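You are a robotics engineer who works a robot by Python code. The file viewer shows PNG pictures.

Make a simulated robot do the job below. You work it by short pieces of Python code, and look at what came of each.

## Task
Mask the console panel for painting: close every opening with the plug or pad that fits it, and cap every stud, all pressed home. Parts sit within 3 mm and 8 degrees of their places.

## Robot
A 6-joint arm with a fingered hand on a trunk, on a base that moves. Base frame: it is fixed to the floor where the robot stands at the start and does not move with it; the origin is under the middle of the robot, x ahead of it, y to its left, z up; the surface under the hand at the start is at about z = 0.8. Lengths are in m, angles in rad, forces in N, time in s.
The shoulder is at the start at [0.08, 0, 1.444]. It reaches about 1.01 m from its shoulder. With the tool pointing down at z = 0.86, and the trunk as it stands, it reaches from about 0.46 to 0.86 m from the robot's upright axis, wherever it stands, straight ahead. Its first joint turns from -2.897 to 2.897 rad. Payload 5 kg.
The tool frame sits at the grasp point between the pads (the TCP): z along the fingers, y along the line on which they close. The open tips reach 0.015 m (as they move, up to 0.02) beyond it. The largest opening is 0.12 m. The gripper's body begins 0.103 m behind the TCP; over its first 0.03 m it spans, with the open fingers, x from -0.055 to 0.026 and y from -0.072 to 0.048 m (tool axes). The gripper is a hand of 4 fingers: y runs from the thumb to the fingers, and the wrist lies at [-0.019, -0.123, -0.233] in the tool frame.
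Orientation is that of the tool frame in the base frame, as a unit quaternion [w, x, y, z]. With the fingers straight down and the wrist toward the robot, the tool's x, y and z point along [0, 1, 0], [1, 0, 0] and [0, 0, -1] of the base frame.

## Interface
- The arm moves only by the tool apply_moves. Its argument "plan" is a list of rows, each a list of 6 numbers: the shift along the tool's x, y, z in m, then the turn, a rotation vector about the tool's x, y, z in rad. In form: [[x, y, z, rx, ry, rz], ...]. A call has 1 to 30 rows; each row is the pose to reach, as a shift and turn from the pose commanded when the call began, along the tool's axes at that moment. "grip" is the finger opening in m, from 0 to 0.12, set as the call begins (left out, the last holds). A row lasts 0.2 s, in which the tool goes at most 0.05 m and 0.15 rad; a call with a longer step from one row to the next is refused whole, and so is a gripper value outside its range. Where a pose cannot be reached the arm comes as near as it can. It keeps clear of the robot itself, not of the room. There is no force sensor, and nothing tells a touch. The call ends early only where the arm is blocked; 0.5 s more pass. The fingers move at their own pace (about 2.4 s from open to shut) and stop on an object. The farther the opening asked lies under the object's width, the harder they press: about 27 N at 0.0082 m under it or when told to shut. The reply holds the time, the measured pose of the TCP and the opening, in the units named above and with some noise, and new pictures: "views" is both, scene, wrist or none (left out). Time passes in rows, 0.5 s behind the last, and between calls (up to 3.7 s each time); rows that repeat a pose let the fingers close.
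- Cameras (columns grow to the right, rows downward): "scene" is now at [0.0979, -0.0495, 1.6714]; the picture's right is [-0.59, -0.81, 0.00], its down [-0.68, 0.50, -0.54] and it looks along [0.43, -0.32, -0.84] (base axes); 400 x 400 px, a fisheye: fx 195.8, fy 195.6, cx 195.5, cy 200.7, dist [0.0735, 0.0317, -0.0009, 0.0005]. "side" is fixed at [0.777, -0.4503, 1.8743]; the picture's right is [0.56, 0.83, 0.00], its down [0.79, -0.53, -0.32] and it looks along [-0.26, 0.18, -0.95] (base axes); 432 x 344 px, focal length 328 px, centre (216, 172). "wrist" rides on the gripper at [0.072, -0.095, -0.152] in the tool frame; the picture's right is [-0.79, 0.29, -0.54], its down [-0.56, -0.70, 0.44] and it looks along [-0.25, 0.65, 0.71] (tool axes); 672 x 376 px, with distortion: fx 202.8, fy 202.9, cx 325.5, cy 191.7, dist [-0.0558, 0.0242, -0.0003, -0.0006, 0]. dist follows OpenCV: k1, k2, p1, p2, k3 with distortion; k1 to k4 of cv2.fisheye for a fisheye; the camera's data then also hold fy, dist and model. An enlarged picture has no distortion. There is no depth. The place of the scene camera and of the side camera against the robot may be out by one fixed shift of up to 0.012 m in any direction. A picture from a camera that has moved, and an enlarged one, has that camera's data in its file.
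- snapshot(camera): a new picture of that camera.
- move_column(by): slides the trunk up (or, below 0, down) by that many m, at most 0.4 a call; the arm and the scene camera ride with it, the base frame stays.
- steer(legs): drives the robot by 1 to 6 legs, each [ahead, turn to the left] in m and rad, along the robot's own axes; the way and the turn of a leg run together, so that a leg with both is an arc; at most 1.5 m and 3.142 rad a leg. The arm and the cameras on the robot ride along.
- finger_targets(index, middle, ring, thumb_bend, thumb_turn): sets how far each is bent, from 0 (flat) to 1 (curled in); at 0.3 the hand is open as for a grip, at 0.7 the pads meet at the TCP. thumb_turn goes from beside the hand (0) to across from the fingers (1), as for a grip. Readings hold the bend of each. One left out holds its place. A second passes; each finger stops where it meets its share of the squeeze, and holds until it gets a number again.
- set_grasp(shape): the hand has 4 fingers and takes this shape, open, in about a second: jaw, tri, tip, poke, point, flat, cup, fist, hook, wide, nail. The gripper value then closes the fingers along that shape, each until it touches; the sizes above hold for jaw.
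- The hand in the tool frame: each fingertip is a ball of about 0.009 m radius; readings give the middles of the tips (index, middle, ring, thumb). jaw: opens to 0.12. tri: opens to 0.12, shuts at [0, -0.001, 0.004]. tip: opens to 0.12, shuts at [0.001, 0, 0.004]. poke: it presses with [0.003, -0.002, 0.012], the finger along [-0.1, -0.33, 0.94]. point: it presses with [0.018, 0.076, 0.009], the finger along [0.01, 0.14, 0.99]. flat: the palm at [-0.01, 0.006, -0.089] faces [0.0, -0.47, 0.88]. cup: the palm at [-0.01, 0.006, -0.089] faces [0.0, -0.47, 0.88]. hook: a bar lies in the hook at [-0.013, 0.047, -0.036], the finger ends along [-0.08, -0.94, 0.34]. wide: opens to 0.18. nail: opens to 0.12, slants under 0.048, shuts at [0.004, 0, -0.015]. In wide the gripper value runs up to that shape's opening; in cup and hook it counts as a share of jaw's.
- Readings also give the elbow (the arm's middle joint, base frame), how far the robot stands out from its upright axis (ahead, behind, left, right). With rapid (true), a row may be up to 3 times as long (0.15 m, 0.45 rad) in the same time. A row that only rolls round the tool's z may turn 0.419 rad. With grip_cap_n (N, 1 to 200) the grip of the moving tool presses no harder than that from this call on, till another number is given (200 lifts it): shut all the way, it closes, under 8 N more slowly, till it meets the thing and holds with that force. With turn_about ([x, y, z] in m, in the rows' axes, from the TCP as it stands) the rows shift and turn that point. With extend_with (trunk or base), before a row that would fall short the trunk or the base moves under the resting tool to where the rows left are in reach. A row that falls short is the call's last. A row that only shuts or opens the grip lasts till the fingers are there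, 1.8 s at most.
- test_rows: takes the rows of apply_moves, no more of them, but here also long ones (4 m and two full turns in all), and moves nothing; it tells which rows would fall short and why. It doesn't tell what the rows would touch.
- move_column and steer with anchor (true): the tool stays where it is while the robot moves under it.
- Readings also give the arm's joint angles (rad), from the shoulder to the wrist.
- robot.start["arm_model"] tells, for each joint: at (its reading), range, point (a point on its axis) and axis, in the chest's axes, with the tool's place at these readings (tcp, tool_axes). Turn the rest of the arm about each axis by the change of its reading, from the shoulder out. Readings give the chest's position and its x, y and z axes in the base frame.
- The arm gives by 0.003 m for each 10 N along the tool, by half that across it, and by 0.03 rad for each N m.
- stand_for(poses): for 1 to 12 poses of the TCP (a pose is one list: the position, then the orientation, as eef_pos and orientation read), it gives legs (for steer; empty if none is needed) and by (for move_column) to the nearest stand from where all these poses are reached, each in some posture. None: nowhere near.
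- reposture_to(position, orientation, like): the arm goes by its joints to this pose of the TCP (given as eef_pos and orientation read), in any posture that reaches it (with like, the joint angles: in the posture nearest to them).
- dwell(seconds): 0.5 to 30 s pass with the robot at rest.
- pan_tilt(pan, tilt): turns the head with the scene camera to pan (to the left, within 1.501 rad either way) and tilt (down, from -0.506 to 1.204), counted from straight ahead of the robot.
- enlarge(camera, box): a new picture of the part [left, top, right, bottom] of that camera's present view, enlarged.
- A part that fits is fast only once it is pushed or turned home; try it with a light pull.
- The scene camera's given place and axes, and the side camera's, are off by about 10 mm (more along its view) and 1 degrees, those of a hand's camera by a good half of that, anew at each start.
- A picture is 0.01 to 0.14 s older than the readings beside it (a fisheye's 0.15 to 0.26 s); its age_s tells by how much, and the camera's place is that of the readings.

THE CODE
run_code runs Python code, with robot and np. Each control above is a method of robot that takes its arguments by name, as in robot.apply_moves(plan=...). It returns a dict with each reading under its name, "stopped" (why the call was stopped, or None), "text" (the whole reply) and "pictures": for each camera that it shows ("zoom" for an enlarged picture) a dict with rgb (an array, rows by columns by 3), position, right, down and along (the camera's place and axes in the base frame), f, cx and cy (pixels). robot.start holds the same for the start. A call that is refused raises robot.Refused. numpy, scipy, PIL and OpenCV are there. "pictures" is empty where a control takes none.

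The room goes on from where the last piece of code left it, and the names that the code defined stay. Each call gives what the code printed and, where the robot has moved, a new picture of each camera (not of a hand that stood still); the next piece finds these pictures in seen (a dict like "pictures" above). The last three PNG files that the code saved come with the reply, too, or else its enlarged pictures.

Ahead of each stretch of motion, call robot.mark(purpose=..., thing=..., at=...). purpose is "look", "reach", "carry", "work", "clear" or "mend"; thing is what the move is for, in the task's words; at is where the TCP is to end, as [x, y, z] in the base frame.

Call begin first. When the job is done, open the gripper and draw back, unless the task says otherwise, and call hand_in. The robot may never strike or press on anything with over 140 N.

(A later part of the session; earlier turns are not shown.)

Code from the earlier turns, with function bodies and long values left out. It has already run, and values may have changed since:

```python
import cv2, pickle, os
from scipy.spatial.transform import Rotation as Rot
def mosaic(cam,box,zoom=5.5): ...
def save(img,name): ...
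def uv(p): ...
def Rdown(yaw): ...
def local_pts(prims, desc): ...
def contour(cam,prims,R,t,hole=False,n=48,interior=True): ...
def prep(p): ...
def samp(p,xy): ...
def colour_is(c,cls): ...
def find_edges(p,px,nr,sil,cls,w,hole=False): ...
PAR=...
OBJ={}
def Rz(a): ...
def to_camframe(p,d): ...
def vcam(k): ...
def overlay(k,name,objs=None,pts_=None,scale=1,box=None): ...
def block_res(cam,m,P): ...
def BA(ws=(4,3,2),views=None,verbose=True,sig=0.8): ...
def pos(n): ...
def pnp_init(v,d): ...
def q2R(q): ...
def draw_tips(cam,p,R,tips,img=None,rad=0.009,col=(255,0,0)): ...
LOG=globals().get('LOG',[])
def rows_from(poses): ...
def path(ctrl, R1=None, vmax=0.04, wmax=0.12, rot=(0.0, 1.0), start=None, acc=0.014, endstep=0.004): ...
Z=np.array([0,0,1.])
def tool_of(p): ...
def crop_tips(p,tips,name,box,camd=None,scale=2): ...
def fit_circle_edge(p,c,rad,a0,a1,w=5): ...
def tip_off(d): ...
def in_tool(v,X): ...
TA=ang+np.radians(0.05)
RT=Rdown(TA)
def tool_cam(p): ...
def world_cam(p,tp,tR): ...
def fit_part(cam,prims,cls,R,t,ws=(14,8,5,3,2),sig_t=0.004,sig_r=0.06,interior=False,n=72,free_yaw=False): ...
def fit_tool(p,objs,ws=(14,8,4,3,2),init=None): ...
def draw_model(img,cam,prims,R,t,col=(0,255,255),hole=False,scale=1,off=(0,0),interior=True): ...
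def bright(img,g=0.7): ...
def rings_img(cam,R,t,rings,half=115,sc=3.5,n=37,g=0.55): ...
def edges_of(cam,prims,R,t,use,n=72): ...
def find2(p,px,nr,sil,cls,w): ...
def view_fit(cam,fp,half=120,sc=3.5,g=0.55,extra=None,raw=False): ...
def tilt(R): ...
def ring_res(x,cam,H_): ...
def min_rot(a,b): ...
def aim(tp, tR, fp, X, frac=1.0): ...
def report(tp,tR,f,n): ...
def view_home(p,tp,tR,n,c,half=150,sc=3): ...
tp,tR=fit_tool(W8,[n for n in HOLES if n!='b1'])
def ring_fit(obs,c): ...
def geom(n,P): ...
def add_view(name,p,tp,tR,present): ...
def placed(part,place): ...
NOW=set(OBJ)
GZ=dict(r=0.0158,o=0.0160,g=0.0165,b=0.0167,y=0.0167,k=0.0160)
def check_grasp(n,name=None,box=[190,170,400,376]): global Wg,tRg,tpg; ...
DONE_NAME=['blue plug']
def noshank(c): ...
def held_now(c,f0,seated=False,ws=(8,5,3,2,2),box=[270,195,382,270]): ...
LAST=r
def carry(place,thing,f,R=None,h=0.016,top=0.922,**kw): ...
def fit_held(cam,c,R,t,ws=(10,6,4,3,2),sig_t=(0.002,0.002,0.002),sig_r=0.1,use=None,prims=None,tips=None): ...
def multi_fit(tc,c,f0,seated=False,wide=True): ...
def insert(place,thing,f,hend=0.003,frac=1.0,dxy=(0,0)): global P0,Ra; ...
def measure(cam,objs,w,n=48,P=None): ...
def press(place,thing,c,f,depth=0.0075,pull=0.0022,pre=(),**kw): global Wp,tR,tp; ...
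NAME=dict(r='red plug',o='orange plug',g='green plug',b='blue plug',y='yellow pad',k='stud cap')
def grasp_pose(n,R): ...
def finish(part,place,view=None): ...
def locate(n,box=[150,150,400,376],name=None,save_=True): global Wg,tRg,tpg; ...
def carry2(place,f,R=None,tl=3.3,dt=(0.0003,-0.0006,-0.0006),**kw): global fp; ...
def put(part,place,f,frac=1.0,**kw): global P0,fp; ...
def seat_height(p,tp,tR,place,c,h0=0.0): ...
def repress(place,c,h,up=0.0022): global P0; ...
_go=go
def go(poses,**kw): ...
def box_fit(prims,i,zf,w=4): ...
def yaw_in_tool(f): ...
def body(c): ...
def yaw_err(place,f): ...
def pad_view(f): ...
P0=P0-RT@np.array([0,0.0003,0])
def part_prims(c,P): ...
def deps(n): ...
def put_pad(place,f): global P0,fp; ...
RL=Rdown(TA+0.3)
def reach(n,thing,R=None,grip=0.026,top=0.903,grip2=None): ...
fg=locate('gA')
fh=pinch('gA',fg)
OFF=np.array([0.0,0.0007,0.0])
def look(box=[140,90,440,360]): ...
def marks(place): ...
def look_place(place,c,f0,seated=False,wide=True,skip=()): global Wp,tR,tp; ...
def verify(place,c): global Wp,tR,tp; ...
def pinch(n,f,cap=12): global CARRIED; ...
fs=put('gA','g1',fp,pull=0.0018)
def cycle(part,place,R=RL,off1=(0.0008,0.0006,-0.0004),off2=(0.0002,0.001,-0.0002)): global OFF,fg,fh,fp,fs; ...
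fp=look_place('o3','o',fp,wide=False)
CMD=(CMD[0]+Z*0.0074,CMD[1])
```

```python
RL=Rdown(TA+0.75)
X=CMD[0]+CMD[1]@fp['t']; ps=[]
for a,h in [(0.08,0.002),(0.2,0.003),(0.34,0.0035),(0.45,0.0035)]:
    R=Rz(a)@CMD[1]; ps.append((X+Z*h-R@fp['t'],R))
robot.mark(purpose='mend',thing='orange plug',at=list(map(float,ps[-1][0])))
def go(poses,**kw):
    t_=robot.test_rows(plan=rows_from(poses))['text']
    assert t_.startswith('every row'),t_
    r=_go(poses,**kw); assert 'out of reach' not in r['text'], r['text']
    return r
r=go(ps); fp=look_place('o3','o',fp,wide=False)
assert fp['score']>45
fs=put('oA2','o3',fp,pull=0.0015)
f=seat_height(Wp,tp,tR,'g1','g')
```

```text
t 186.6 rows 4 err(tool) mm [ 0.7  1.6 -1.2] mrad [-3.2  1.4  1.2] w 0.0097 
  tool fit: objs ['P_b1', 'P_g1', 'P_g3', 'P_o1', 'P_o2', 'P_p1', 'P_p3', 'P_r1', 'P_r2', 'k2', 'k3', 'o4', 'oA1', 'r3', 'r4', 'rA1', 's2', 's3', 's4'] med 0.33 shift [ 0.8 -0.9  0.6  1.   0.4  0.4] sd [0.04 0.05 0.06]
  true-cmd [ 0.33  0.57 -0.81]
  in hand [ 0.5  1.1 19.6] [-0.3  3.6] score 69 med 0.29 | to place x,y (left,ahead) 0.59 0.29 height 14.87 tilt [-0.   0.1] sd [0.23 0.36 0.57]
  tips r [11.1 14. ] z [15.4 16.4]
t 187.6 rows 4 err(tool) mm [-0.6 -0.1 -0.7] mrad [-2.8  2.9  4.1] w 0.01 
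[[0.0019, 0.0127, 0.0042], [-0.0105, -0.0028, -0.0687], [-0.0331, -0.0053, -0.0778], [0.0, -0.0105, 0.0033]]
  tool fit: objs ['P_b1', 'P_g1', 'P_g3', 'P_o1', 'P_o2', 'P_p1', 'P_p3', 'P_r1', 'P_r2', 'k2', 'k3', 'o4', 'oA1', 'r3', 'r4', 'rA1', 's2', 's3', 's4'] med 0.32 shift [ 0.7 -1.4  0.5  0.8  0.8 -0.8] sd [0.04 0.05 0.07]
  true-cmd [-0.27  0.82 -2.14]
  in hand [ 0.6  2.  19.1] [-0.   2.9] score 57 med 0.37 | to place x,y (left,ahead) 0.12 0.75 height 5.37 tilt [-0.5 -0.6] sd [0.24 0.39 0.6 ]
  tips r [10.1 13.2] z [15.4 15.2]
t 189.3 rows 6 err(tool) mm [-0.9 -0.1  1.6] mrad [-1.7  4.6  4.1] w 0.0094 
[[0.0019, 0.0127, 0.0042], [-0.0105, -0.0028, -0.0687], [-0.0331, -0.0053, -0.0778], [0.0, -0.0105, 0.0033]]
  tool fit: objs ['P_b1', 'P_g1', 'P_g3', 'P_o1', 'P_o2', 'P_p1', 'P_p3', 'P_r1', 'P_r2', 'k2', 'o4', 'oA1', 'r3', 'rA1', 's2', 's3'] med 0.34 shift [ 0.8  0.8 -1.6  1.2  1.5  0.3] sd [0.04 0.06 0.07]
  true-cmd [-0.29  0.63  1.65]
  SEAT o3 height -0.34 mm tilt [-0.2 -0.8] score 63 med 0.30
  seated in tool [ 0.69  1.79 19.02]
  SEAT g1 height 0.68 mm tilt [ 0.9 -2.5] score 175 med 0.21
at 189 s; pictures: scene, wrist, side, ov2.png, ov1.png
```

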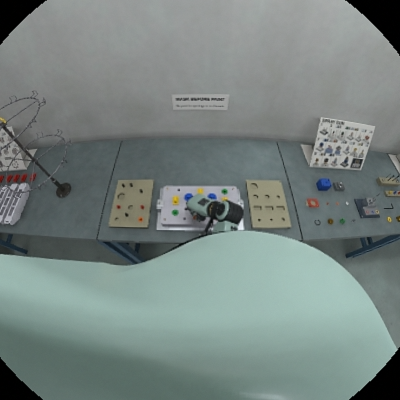

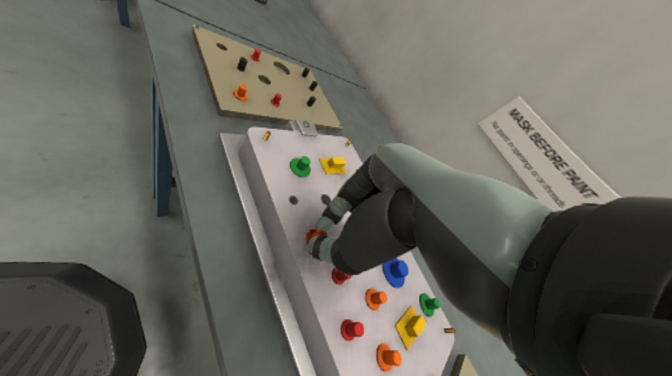

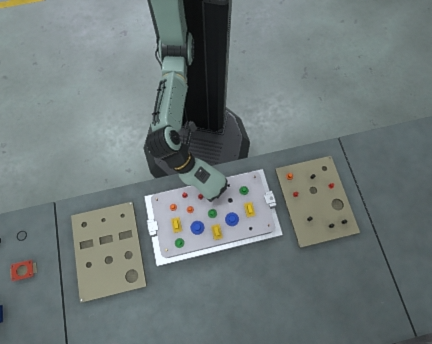

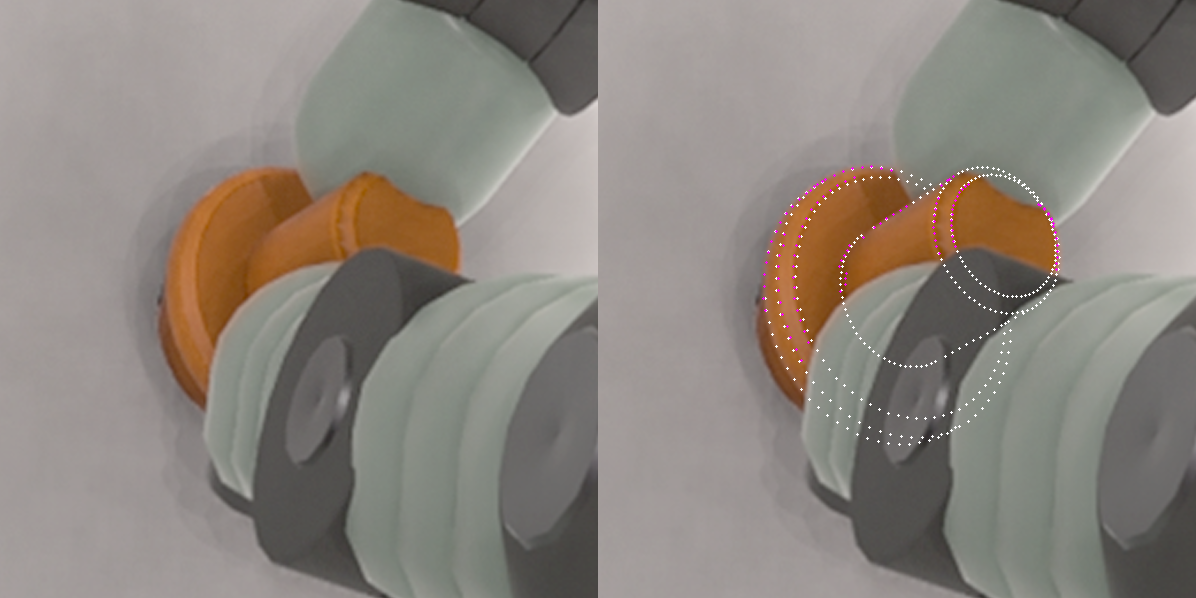

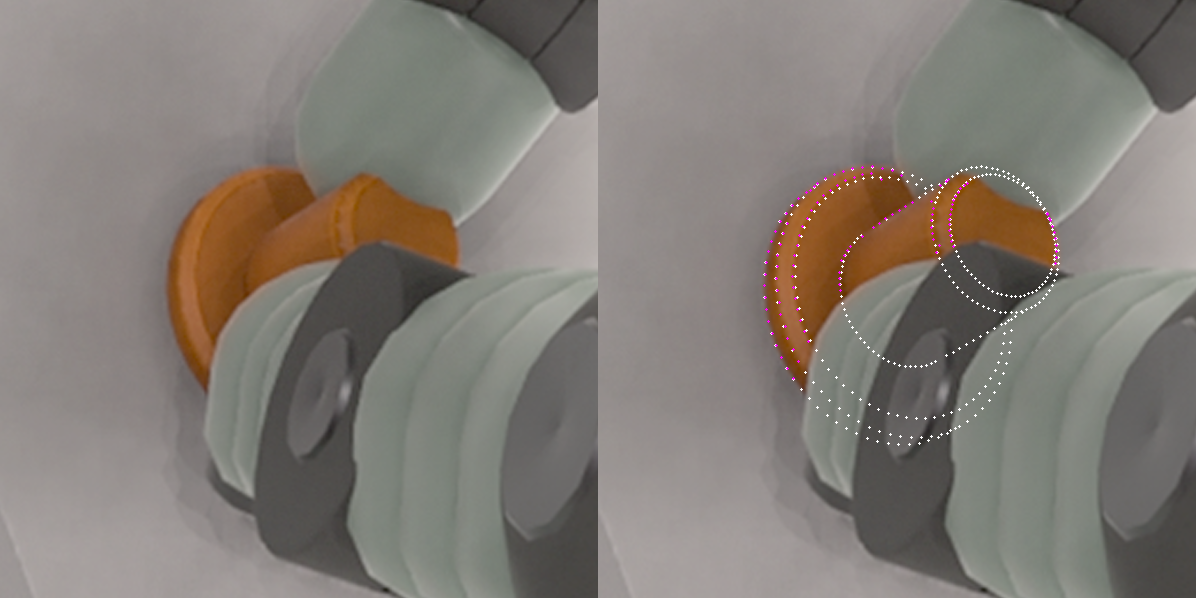

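```python
import inspect
finish('oA2','o3')
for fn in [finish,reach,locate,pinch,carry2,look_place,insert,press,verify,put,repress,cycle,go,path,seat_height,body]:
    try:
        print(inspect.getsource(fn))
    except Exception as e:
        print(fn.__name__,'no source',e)
print(GZ, PAR, NOW)
```

```text
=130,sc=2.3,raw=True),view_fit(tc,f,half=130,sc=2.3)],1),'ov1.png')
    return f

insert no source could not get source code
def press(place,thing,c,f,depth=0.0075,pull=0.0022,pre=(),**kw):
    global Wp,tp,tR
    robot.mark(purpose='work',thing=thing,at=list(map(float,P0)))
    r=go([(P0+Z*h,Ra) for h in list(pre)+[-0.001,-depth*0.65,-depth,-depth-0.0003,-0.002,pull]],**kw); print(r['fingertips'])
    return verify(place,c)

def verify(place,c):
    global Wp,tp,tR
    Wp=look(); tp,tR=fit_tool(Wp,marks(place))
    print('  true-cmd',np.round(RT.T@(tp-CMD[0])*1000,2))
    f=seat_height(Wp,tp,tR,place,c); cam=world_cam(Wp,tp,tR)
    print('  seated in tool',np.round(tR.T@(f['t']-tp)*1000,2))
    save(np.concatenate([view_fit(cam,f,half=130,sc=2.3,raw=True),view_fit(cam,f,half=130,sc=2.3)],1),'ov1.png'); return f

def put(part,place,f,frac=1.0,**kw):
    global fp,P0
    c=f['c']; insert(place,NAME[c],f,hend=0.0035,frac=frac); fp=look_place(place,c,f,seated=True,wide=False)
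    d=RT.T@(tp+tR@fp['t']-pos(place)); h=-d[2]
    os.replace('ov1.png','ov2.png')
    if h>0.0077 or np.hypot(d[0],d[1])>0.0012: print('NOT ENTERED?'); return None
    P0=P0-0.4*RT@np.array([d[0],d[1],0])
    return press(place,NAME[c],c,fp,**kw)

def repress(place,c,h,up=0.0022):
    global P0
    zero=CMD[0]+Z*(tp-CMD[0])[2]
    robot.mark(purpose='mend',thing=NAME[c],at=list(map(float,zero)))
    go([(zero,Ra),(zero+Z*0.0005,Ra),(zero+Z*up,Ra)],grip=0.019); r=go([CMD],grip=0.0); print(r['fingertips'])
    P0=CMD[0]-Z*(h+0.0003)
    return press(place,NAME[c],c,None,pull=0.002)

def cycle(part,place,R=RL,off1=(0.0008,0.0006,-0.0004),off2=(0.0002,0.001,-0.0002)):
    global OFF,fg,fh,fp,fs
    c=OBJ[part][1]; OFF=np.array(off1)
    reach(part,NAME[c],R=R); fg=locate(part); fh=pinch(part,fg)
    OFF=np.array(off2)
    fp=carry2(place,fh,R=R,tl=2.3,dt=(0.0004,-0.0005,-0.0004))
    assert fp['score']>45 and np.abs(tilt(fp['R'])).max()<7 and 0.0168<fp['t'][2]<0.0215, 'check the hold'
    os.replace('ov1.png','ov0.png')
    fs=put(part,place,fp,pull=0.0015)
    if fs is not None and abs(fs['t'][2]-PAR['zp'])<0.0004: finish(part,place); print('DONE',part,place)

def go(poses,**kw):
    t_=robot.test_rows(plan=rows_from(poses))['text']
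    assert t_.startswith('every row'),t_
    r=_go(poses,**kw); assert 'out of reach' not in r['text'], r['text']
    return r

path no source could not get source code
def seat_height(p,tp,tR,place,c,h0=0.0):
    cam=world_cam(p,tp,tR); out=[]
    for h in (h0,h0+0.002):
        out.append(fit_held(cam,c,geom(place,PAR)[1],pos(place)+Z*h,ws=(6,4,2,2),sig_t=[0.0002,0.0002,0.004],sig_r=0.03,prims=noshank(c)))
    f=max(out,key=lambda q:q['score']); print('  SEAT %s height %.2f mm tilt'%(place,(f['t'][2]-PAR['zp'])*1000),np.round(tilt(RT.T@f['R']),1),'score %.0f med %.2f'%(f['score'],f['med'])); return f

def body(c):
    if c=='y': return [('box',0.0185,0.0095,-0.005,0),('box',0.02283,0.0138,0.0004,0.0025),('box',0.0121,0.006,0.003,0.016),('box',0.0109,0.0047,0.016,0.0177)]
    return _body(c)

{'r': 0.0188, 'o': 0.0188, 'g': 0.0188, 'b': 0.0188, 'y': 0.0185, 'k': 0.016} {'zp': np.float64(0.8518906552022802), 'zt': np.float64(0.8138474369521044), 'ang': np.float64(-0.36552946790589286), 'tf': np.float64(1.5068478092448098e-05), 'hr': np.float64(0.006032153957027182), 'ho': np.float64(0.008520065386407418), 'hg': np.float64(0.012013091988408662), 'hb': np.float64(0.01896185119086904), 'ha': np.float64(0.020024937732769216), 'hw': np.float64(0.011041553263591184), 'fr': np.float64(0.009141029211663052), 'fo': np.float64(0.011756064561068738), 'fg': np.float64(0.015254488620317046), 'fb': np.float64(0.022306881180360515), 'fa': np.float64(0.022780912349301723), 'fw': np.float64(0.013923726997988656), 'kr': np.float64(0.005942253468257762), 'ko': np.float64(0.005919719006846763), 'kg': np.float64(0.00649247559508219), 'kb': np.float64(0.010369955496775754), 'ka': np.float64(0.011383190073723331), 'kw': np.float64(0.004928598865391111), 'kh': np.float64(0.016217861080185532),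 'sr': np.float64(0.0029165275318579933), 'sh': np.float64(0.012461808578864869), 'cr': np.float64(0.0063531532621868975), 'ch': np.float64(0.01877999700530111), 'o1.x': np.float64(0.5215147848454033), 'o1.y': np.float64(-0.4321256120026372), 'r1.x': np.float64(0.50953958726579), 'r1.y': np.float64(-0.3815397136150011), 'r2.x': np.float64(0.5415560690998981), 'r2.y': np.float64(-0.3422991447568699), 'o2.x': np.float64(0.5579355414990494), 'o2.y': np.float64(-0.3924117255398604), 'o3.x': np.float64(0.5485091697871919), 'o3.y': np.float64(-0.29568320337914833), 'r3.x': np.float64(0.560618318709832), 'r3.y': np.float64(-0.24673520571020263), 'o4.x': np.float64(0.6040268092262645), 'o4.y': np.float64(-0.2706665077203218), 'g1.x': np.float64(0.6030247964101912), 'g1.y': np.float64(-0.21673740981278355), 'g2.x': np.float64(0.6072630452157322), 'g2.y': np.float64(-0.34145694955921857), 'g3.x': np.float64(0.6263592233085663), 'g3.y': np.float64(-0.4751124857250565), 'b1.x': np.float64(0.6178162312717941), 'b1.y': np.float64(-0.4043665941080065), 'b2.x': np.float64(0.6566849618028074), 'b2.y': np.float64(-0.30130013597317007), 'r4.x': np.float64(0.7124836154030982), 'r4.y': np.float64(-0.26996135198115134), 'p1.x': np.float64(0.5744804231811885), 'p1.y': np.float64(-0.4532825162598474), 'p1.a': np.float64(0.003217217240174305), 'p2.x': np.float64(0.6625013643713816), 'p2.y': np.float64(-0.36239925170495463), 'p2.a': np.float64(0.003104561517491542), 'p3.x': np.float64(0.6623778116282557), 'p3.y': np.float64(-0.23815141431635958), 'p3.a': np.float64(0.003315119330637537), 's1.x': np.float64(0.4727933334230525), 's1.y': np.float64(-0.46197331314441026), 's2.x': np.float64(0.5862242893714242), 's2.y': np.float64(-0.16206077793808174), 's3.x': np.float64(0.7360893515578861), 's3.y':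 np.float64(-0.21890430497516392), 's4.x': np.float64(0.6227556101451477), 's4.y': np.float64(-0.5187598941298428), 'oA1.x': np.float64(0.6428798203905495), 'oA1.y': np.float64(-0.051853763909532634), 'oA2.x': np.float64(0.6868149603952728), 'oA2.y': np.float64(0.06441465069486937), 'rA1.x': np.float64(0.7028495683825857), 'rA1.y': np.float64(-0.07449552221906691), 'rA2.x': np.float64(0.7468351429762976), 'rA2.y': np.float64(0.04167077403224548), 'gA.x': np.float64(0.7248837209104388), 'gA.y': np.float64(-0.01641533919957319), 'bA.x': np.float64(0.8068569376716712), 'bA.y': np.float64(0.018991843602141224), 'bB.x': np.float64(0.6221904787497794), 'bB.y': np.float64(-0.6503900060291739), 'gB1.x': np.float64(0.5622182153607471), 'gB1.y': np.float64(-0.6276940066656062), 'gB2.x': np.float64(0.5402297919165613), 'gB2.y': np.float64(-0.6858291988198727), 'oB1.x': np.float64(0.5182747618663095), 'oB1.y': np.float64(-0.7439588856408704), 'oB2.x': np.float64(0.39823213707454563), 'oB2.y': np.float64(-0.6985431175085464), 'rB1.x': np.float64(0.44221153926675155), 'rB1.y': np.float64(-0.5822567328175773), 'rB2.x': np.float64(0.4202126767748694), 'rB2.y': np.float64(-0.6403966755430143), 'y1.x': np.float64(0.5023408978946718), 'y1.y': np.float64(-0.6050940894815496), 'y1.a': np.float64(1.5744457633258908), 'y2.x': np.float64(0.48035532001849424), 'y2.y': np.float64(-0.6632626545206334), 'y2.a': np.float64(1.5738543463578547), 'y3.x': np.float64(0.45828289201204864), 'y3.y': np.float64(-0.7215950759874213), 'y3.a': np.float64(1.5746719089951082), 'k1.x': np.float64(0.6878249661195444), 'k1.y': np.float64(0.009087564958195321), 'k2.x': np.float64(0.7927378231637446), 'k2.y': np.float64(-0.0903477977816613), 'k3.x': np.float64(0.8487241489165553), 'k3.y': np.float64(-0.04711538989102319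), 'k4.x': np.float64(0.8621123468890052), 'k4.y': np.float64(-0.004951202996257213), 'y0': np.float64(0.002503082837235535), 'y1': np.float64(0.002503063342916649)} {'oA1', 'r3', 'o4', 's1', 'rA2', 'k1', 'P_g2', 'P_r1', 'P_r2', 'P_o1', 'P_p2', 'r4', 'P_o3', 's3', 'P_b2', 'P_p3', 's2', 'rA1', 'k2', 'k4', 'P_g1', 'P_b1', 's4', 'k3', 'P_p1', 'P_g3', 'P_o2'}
at 189 s; pictures: none, as the robot has not moved
```

```python
cycle('oA1','o4',R=RL)
```

```text
t 191.0 rows 1 err(tool) mm [-0.9 -0.  -1. ] mrad [-1.7  4.6  4.1] w 0.0274 
t 194.0 rows 13 err(tool) mm [ 1.2 -1.8 -1. ] mrad [ 1.7 -1.1 -1.7] w 0.0274 
[[0.0016, 0.0222, 0.0046], [-0.0114, -0.0039, -0.056], [-0.0329, -0.008, -0.0651], [0.0005, -0.0228, 0.003]]
  tool fit: objs ['k1', 'oA1'] med 0.23 shift [-0.2  0.3 -0.2 -0.6  0.5  1. ] sd [0.33 0.1  0.39]
  true-cmd [ 1.55 -0.64 -0.78] by map [ 0.29  1.24 19.18] part fit [ 0.21  1.35 19.34] [-0. -0.] score 129 med 0.38
  grasp error [-0.79  1.35  0.54]
t 195.7 rows 1 err(tool) mm [ 0.9 -0.7 -1.4] mrad [-0.  -0.  -1.7] w 0.0093 
[[0.0008, 0.0101, 0.0048], [-0.0109, -0.0043, -0.0624], [-0.0324, -0.008, -0.0711], [0.0012, -0.0153, 0.0023]]
  tool fit: objs ['k1'] med 0.21 shift [-0.6  0.8 -0.8 -0.3  0.2  0.4] sd [0.86 0.23 0.82]
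  true-cmd [ 1.54 -0.33 -1.37] by map [ 0.32  0.9  19.77] part fit [-0.24 -0.03 19.82] [-0.4 -0.2] score 46 med 0.65
  tips r [10.2 15.3] z [15.  17.5]
t 198.8 rows 13 err(tool) mm [-1.7 -0.3 -2.5] mrad [-1.5 -0.9 -1.7] w 0.0085 
[[0.0008, 0.0101, 0.0048], [-0.011, -0.0024, -0.0689], [-0.033, -0.0049, -0.0781], [0.0012, -0.0153, 0.0023]]
  tool fit: objs ['P_b1', 'P_g1', 'P_g2', 'P_g3', 'P_o3', 'P_p2', 'P_p3', 'P_r2', 'k2', 'k3', 'r3', 'rA1', 's2', 's3'] med 0.29 shift [ 2.   1.3 -0.2 -0.3 -0.2 -0.2] sd [0.04 0.04 0.07]
  true-cmd [ 0.13  0.33 -1.19]
  alts [([-0.5, -1.1, 19.5], [-1.6, 0.1], 55), ([-0.6, -1.0, 19.7], [-1.5, 0.1], 54), ([-0.6, -1.0, 19.5], [-1.3, -0.1], 54), ([-0.7, -0.9, 19.8], [-1.5, -0.1], 53)]
  in hand [-0.5 -1.1 19.5] [-1.6  0.1] score 55 med 0.33 | to place x,y (left,ahead) -1.61 -0.16 height 16.88 tilt [-2.6 -0.7] sd [0.25 0.4  0.62]
  tips r [11.3 14.4] z [14.6 17.1]
t 200.0 rows 4 err(tool) mm [ 0.6 -0.2 -0.6] mrad [-2.2  0.9 -3.9] w 0.0097 
[[0.0008, 0.0101, 0.0048], [-0.011, -0.0024, -0.0689], [-0.033, -0.0049, -0.0781], [0.0005, -0.0133, 0.0027]]
  tool fit: objs ['P_b1', 'P_g1', 'P_g2', 'P_g3', 'P_o3', 'P_p2', 'P_p3', 'P_r2', 'k2', 'k3', 'r3', 'rA1', 's2', 's3'] med 0.34 shift [-1.1  0.4 -0.7  1.2  1.5 -0.8] sd [0.04 0.04 0.06]
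  true-cmd [ 0.67  1.1  -2.37]
  in hand [-0.8 -0.8 19.5] [-1.2  2.5] score 60 med 0.32 | to place x,y (left,ahead) 0.49 1.21 height 4.64 tilt [2.  1.4] sd [0.25 0.38 0.59]
  tips r [10.5 13.3] z [15.1 16.2]
NOT ENTERED?
at 200 s; pictures: scene, wrist, side, ov0.png, ov2.png
```

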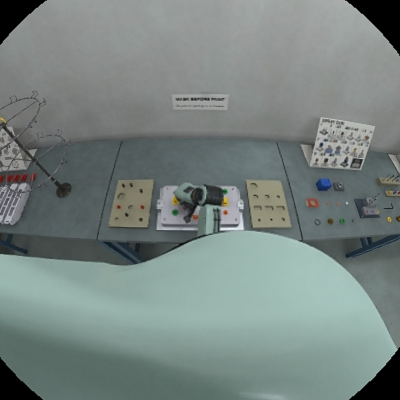

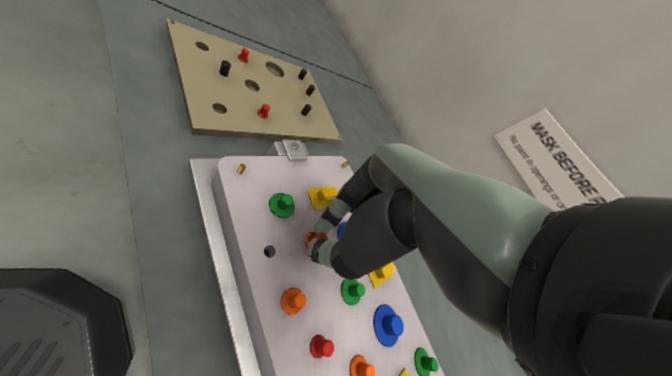

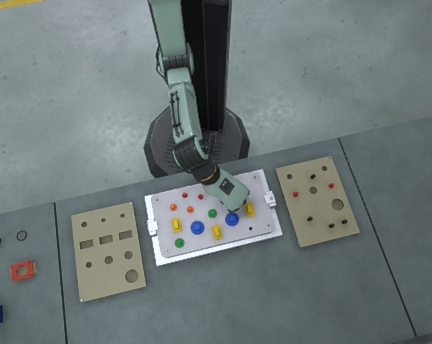

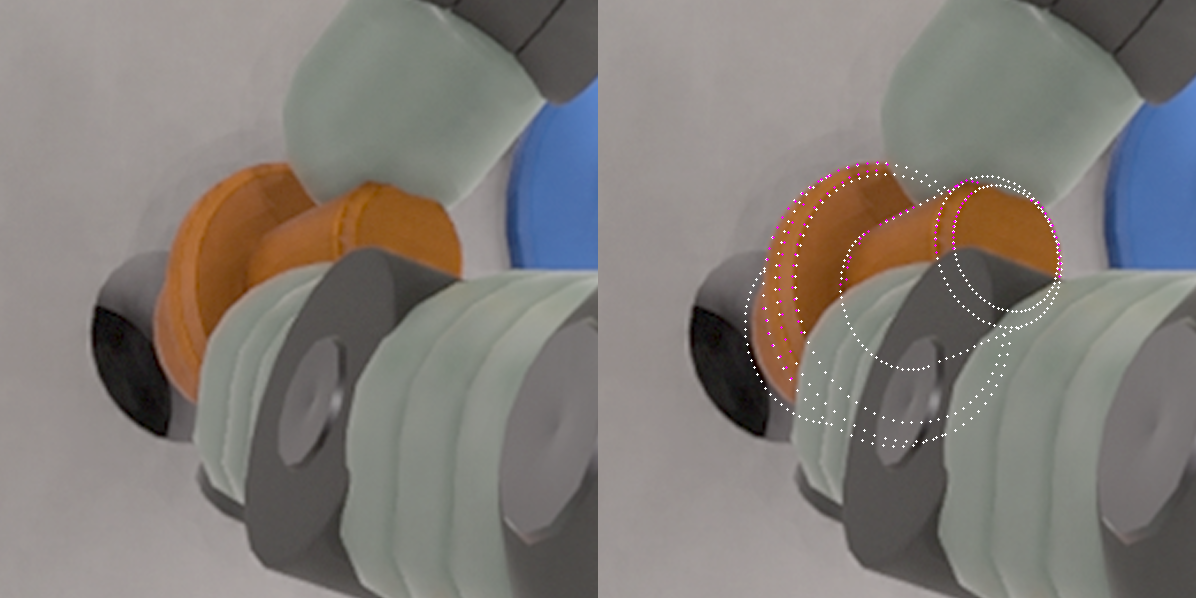

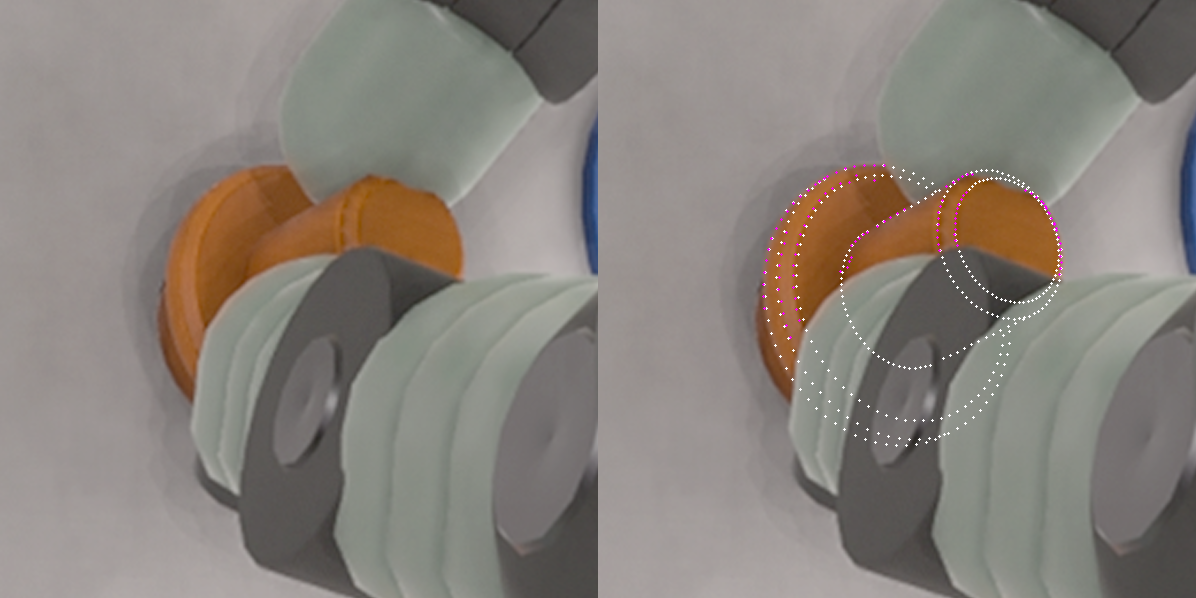

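```python
f_=seat_height(Wp,tp,tR,'o4','o',h0=0.004)
print(RT.T@(f_['t']-pos('o4'))*1000, tR.T@(f_['t']-tp)*1000)
print(np.round(RT.T@(P0-CMD[0])*1000,2))
cam=world_cam(Wp,tp,tR)
save(np.concatenate([view_fit(cam,f_,half=130,sc=2.3,raw=True),view_fit(cam,f_,half=130,sc=2.3)],1),'ov1.png')
```

```text
SEAT o4 height 6.43 mm tilt [1.9 0.1] score 52 med 0.58
[ 0.2513 -0.0138 -6.4263] [-0.2319 -1.896  17.7084]
[0.  0.  3.5]
at 200 s; pictures: ov1.png
```

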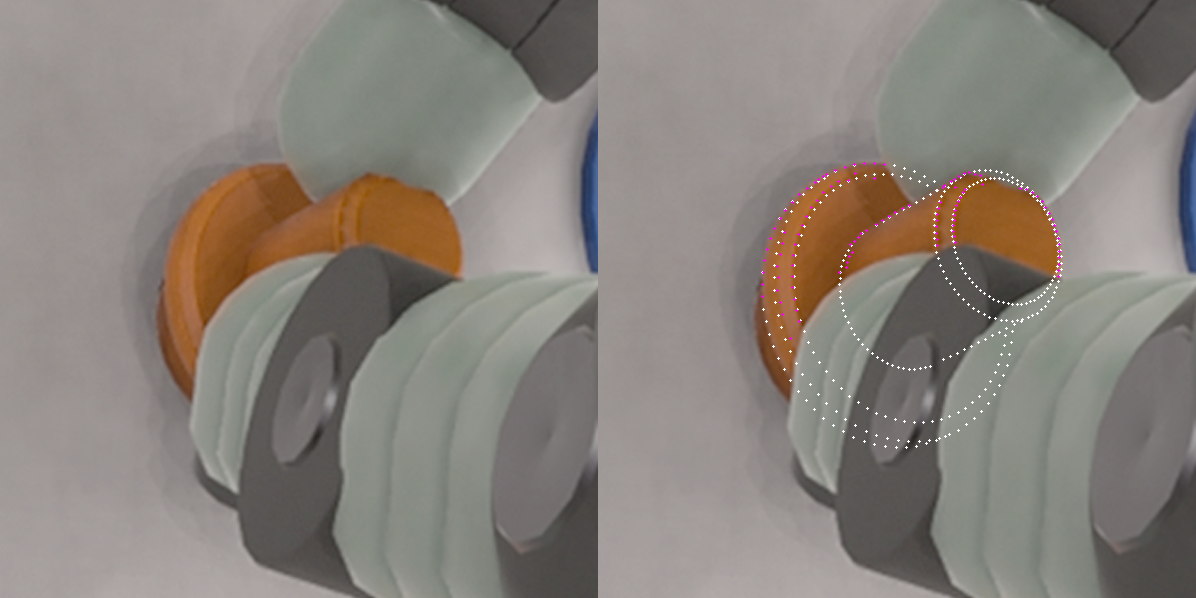

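```python
P0=P0-0.3*RT@np.array([0.0005,0.0012,0])
fs=press('o4',NAME['o'],'o',fp,pull=0.0015)
```

```text
t 201.6 rows 6 err(tool) mm [-1.   0.1  1.1] mrad [-2.2  0.9 -3.9] w 0.0101 
[[0.0008, 0.0101, 0.0048], [-0.011, -0.0024, -0.0689], [-0.033, -0.0049, -0.0781], [0.0005, -0.0133, 0.0027]]
  tool fit: objs ['P_b1', 'P_g1', 'P_g2', 'P_g3', 'P_o3', 'P_p2', 'P_p3', 'P_r2', 'k2', 'r3', 'rA1', 's2', 's3'] med 0.34 shift [-0.7 -0.2  0.3  1.1  1.6  0. ] sd [0.04 0.04 0.06]
  true-cmd [0.28 0.85 1.38]
  SEAT o4 height -0.27 mm tilt [0.3 0.1] score 62 med 0.32
  seated in tool [-0.42 -1.17 18.66]
at 202 s; pictures: scene, wrist, side, ov1.png
```

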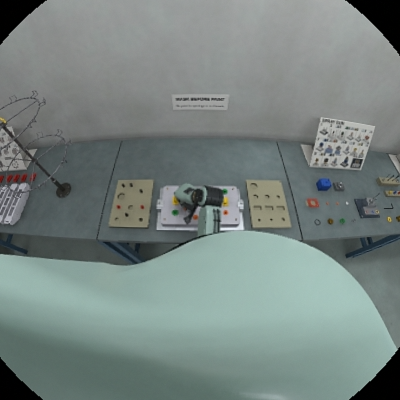

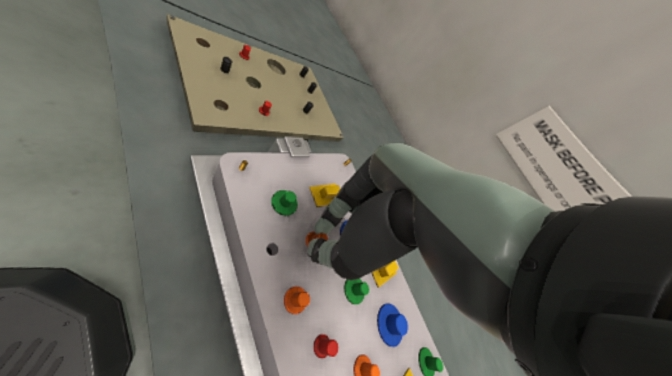

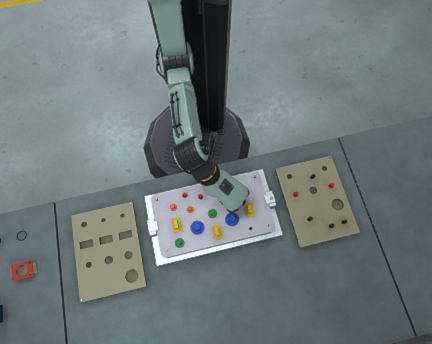

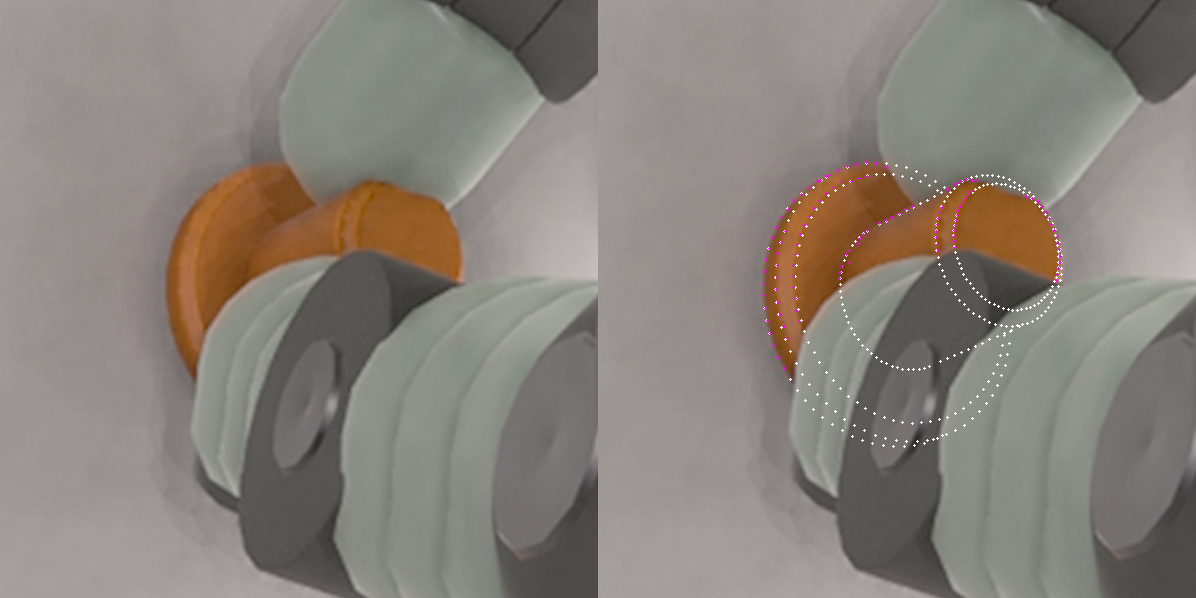

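```python
finish('oA1','o4')
W2=mosaic('wrist',[200,140,460,376],zoom=6)
tp2,tR2=fit_tool(W2,marks('o4'))
cam=world_cam(W2,tp2,tR2); ims=[]
for pl,c in [('g1','g'),('o3','o'),('r2','r'),('g2','g'),('b1','b'),('p3','y')]:
    f_=seat_height(W2,tp2,tR2,pl,c); ims.append(view_fit(cam,f_,half=110,sc=1.6,raw=True))
save(np.concatenate([np.concatenate(ims[:3],1),np.concatenate(ims[3:],1)],0),'ov1.png')
```

```text
tool fit: objs ['P_b1', 'P_g1', 'P_g2', 'P_g3', 'P_o2', 'P_o3', 'P_o4', 'P_p2', 'P_p3', 'P_r2', 'r3', 's2', 's3'] med 0.39 shift [-0.6 -0.3  0.1  0.3  1.4  0. ] sd [0.05 0.04 0.07]
  SEAT g1 height 0.24 mm tilt [ 1.1 -2.6] score 153 med 0.24
  SEAT o3 height -0.10 mm tilt [-0.1 -2.1] score 152 med 0.30
  SEAT r2 height -0.11 mm tilt [ 0.  -0.2] score 138 med 0.29
  SEAT g2 height -0.16 mm tilt [-0.2  0.4] score 149 med 0.31
  SEAT b1 height 0.00 mm tilt [-0.   0.2] score 157 med 0.35
  SEAT p3 height -0.12 mm tilt [-0.3  0.4] score 68 med 0.41
at 202 s; pictures: ov1.png
```

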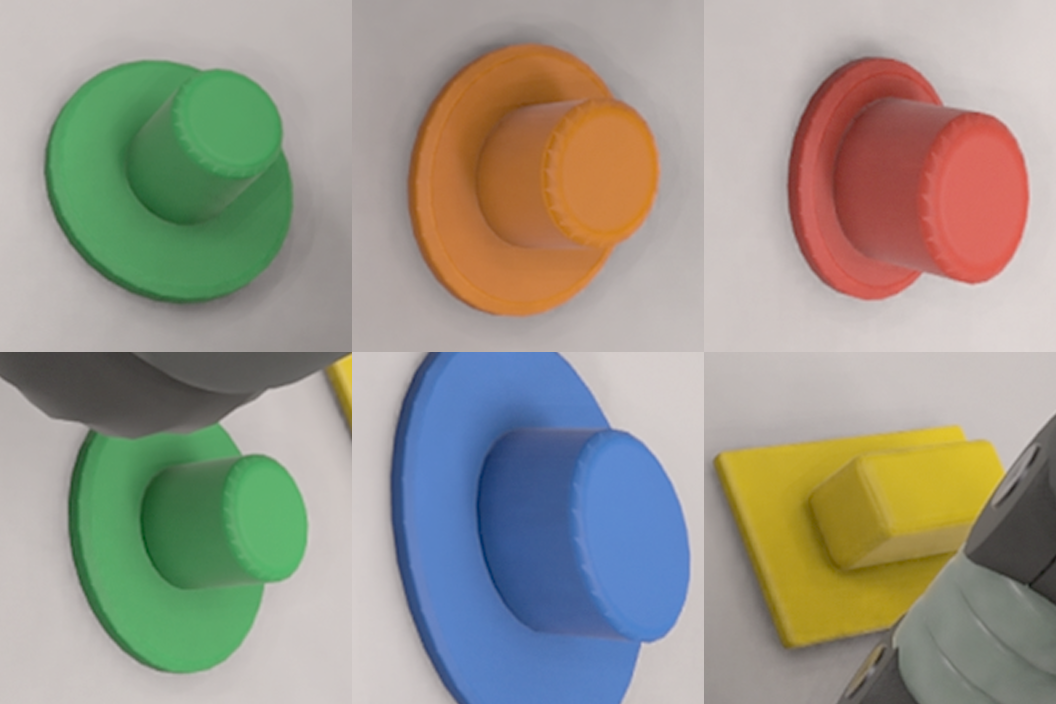

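```python
print(OBJ['P_g1'], pos('P_g1'), pos('g1'))
OFF=np.array((0.0003,0.0008,-0.0004))
tgt=grasp_pose('P_g1',RL)+Z*0.0005; print(tgt, uv(tgt))
p=CMD[0]
robot.mark(purpose='clear',thing='orange plug',at=list(map(float,p)))
go([CMD],grip=0.026)
robot.mark(purpose='mend',thing='green plug',at=list(map(float,tgt)))
top=0.9
ps=path([p+Z*0.015,np.array([*p[:2],top]),np.array([*tgt[:2],top]),tgt+Z*0.02,tgt],RL,rot=(0.1,0.8),acc=0.012,endstep=0.003)
r=go(ps); print(r['fingertips'])
Wp=look(); tp,tR=fit_tool(Wp,marks('g1'))
f=seat_height(Wp,tp,tR,'g1','g'); print('in tool',np.round(tR.T@(f['t']-tp)*1000,2))
cam=world_cam(Wp,tp,tR)
save(np.concatenate([view_fit(cam,f,half=130,sc=2.3,raw=True),view_fit(cam,f,half=130,sc=2.3)],1),'ov1.png')
```

```text
('placed', 'g') [ 0.603  -0.2167  0.8519] [ 0.603  -0.2167  0.8519]
[ 0.6028 -0.2182  0.8708] [0.641  0.0116 0.8708]
t 203.1 rows 1 err(tool) mm [-0.4 -0.5 -0.5] mrad [-0.5 -0.3 -3.9] w 0.0271 
t 204.8 rows 7 err(tool) mm [-0.1 -0.9 -0.7] mrad [-2.2 -3.3 -1.7] w 0.027 
[[0.0011, 0.0225, 0.0042], [-0.0107, -0.0037, -0.0557], [-0.033, -0.0081, -0.0644], [0.0003, -0.0231, 0.004]]
  tool fit: objs ['P_b1', 'P_b2', 'P_g1', 'P_g2', 'P_o3', 'P_p2', 'k1', 'k2', 'k3', 'k4', 'r3', 'rA1', 's2'] med 0.25 shift [-0.6  0.9 -0.8  1.2  2.5  0.2] sd [0.04 0.05 0.08]
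  SEAT g1 height -0.00 mm tilt [ 0.8 -2.3] score 103 med 0.33
in tool [ 2.51  0.26 19.02]
at 205 s; pictures: scene, wrist, side, ov1.png
```

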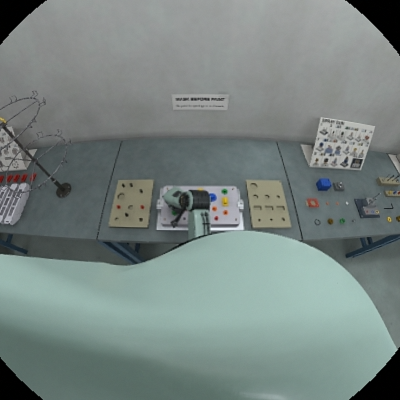

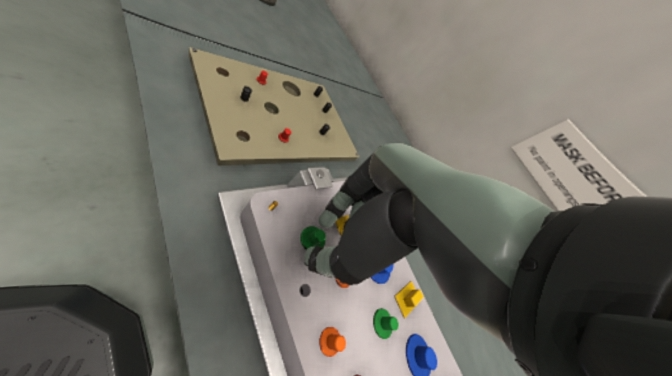

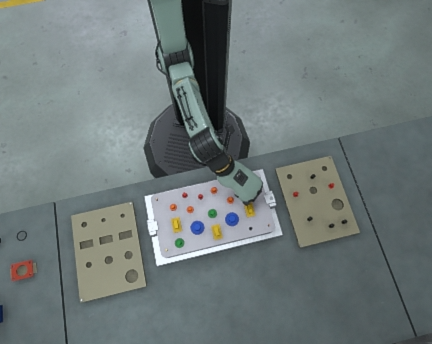

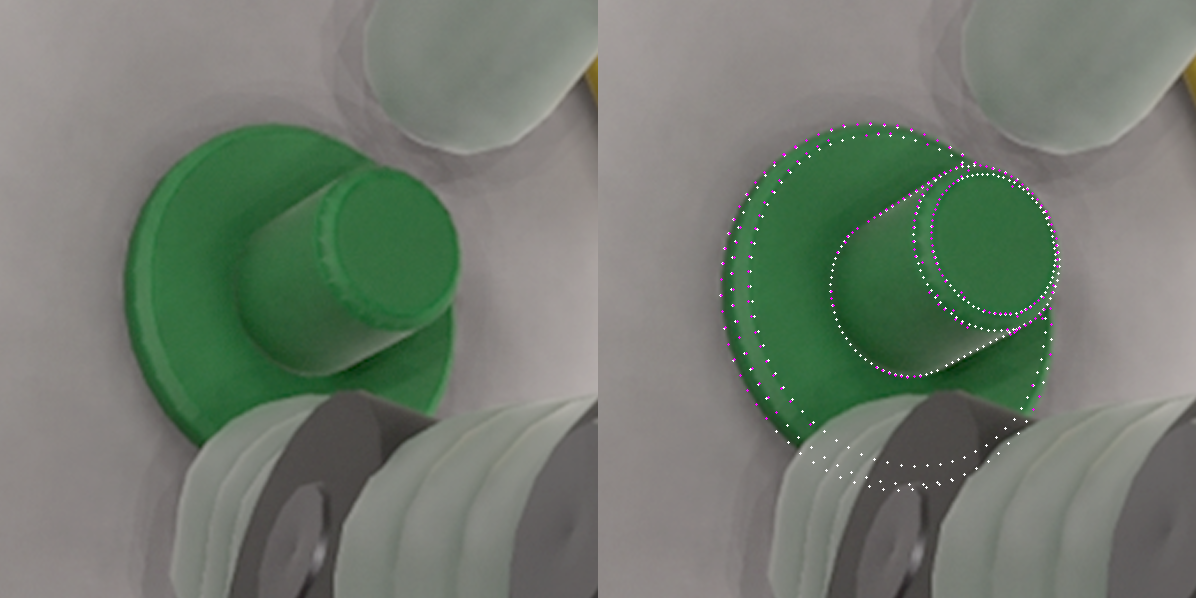

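```python
CARRIED='P_g1'
fix=np.array([0.0013,0,0])
r=go([(CMD[0]+CMD[1]@fix,CMD[1])]*3,grip=0.0,grip_cap_n=12); print(r['fingertips'])
Ra=CMD[1].copy(); P0=CMD[0]-Z*0.0004
fs=press('g1',NAME['g'],'g',None,depth=0.0085,pull=0.0015)
```

```text
t 205.9 rows 3 err(tool) mm [-1.5 -0.4  0.2] mrad [-2.2 -3.3 -1.7] w 0.0092 
[[0.0021, 0.0144, 0.0046], [-0.0107, -0.0037, -0.0557], [-0.033, -0.0081, -0.0644], [-0.0004, -0.0159, 0.0041]]
t 207.6 rows 6 err(tool) mm [-1.2 -0.5  1.3] mrad [ 0.  -0.   1.1] w 0.0095 
[[0.0021, 0.0128, 0.0042], [-0.0115, -0.0034, -0.0688], [-0.0332, -0.0048, -0.0775], [0.0, -0.0143, 0.003]]
  tool fit: objs ['P_b1', 'P_b2', 'P_g2', 'P_o3', 'P_o4', 'P_p2', 'k1', 'k2', 'k3', 'k4', 'r3', 'rA1', 's2'] med 0.25 shift [ 0.   0.1 -1.  -1.3  3.7  0. ] sd [0.04 0.05 0.07]
  true-cmd [-0.2   1.02  1.57]
  SEAT g1 height -0.02 mm tilt [ 1.4 -0.4] score 58 med 0.31
  seated in tool [ 0.94  0.34 18.45]
at 208 s; pictures: scene, wrist, side, ov1.png
```

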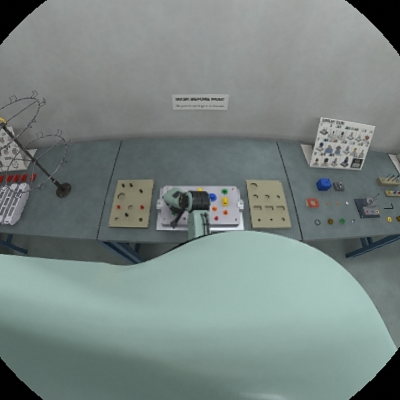

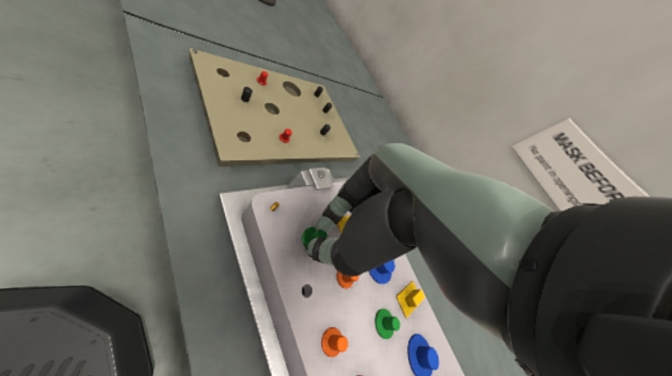

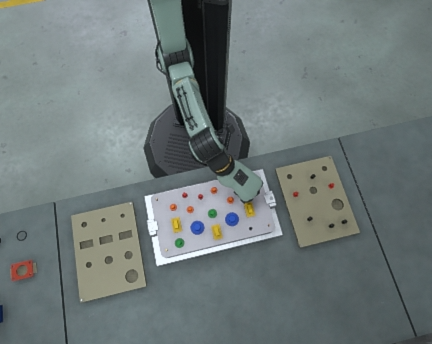

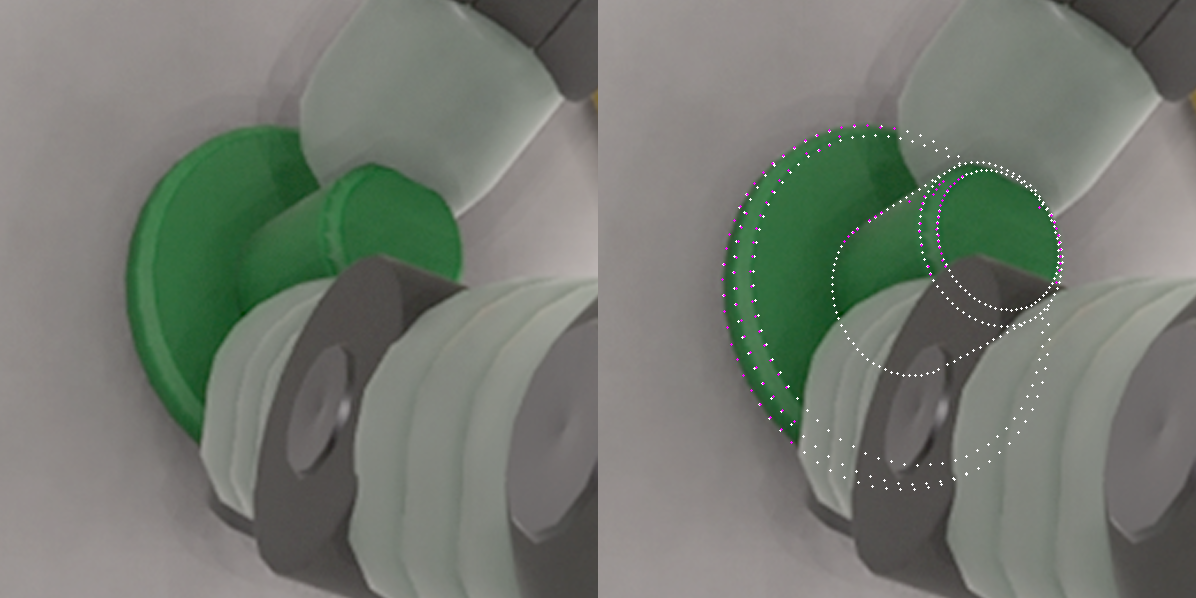

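```python
DONE_NAME[0]='green plug'; CARRIED=None
cycle('rA2','r4',R=RL)
```

```text
t 209.3 rows 1 err(tool) mm [0.9 0.7 0.1] mrad [ 1.1  1.7 -1.7] w 0.0258 
t 212.4 rows 14 err(tool) mm [-0.1  0.1 -0.6] mrad [ 1.1  1.7 -1.7] w 0.0258 
[[0.0008, 0.0221, 0.0049], [-0.0105, -0.0042, -0.056], [-0.0332, -0.0075, -0.0657], [0.0, -0.0224, 0.0037]]
  tool fit: objs ['k1', 'rA1', 'rA2'] med 0.26 shift [-1.3  1.4 -1.3 -1.8 -0.7 -0.7] sd [0.14 0.12 0.25]
  true-cmd [0.95 0.28 0.42] by map [ 0.91  0.31 17.97] part fit [ 0.8   0.53 18.2 ] [ 0.1 -0.2] score 117 med 0.44
  grasp error [-0.2   0.53 -0.6 ]
t 213.9 rows 1 err(tool) mm [-0.3 -0.1 -0.9] mrad [ 1.1  1.7 -1.7] w 0.0087 
[[0.002, 0.0126, 0.0048], [-0.0105, -0.0046, -0.0607], [-0.0332, -0.0086, -0.0713], [0.0001, -0.014, 0.0026]]
  tool fit: objs ['k1', 'rA1', 'rA2'] med 0.30 shift [-1.5  1.8 -0.8 -0.5  0.2  0.2] sd [0.16 0.16 0.31]
  true-cmd [ 1.25 -0.01 -0.44] by map [ 0.59  0.59 18.84] part fit [ 0.37  0.32 18.82] [0.2 0.6] score 62 med 0.58
  tips r [12.2 14.5] z [14.1 16.1]
t 217.4 rows 15 err(tool) mm [-0.1  1.   0.9] mrad [-1.5 -1.   3.9] w 0.0092 
[[0.002, 0.0126, 0.0048], [-0.0114, -0.0021, -0.0687], [-0.0327, -0.0054, -0.0773], [0.001, -0.0139, 0.0028]]
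  tool fit: objs ['P_b2', 'P_g1', 'P_o4', 'P_p2', 'P_p3', 'k2', 'k3', 'rA1', 's3'] med 0.30 shift [ 0.2  0.5 -0.6  2.5  1.   0.2] sd [0.05 0.05 0.1 ]
  true-cmd [0.28 0.55 1.  ]
  alts [([0.8, -0.2, 19.4], [-0.8, 3.9], 69), ([0.7, -0.1, 19.5], [-0.7, 3.7], 69), ([0.8, -0.3, 19.2], [-0.8, 3.9], 69), ([0.8, -0.2, 19.3], [-0.7, 3.6], 69)]
  in hand [ 0.8 -0.2 19.4] [-0.8  3.9] score 69 med 0.28 | to place x,y (left,ahead) -0.48 0.02 height 13.83 tilt [0.5 1.6] sd [0.24 0.37 0.6 ]
  tips r [11.8 14.8] z [15.4 15.6]
t 218.6 rows 4 err(tool) mm [ 0.1  1.2 -1.6] mrad [-3.3  2.9  4.3] w 0.008 
[[0.002, 0.0126, 0.0048], [-0.0114, -0.0021, -0.0687], [-0.0327, -0.0054, -0.0773], [0.001, -0.0139, 0.0028]]
  tool fit: objs ['P_b2', 'P_g1', 'P_o4', 'P_p2', 'P_p3', 'k2', 'k3', 'rA1', 's3'] med 0.30 shift [ 0.6  0.5 -2.1  2.6  0.6  0.2] sd [0.04 0.04 0.09]
  true-cmd [ 0.28  0.81 -1.15]
  in hand [ 0.3  0.3 19.5] [-0.3  1.7] score 64 med 0.33 | to place x,y (left,ahead) -0.02 0.93 height 5.54 tilt [-1.1 -1.8] sd [0.25 0.39 0.63]
  tips r [12.  14.7] z [15.1 16.3]
t 220.1 rows 6 err(tool) mm [-0.9 -0.1  4. ] mrad [3.9 2.9 4.2] w 0.0073 
[[0.0032, 0.012, 0.0048], [-0.0104, -0.0031, -0.0697], [-0.0327, -0.0054, -0.0773], [0.0013, -0.0135, 0.0029]]
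  tool fit: objs ['P_b2', 'P_g1', 'P_o4', 'P_p2', 'P_p3', 'k2', 'k3', 'rA1', 's3'] med 0.32 shift [-0.6 -1.1  0.2  1.4  1.2  2.1] sd [0.04 0.04 0.09]
  true-cmd [0.51 1.13 3.97]
  SEAT r4 height -0.63 mm tilt [ 0.7 -1.5] score 60 med 0.34
  seated in tool [ 0.64 -0.32 18.5 ]
at 220 s; pictures: scene, wrist, side, ov0.png, ov2.png, ov1.png
```

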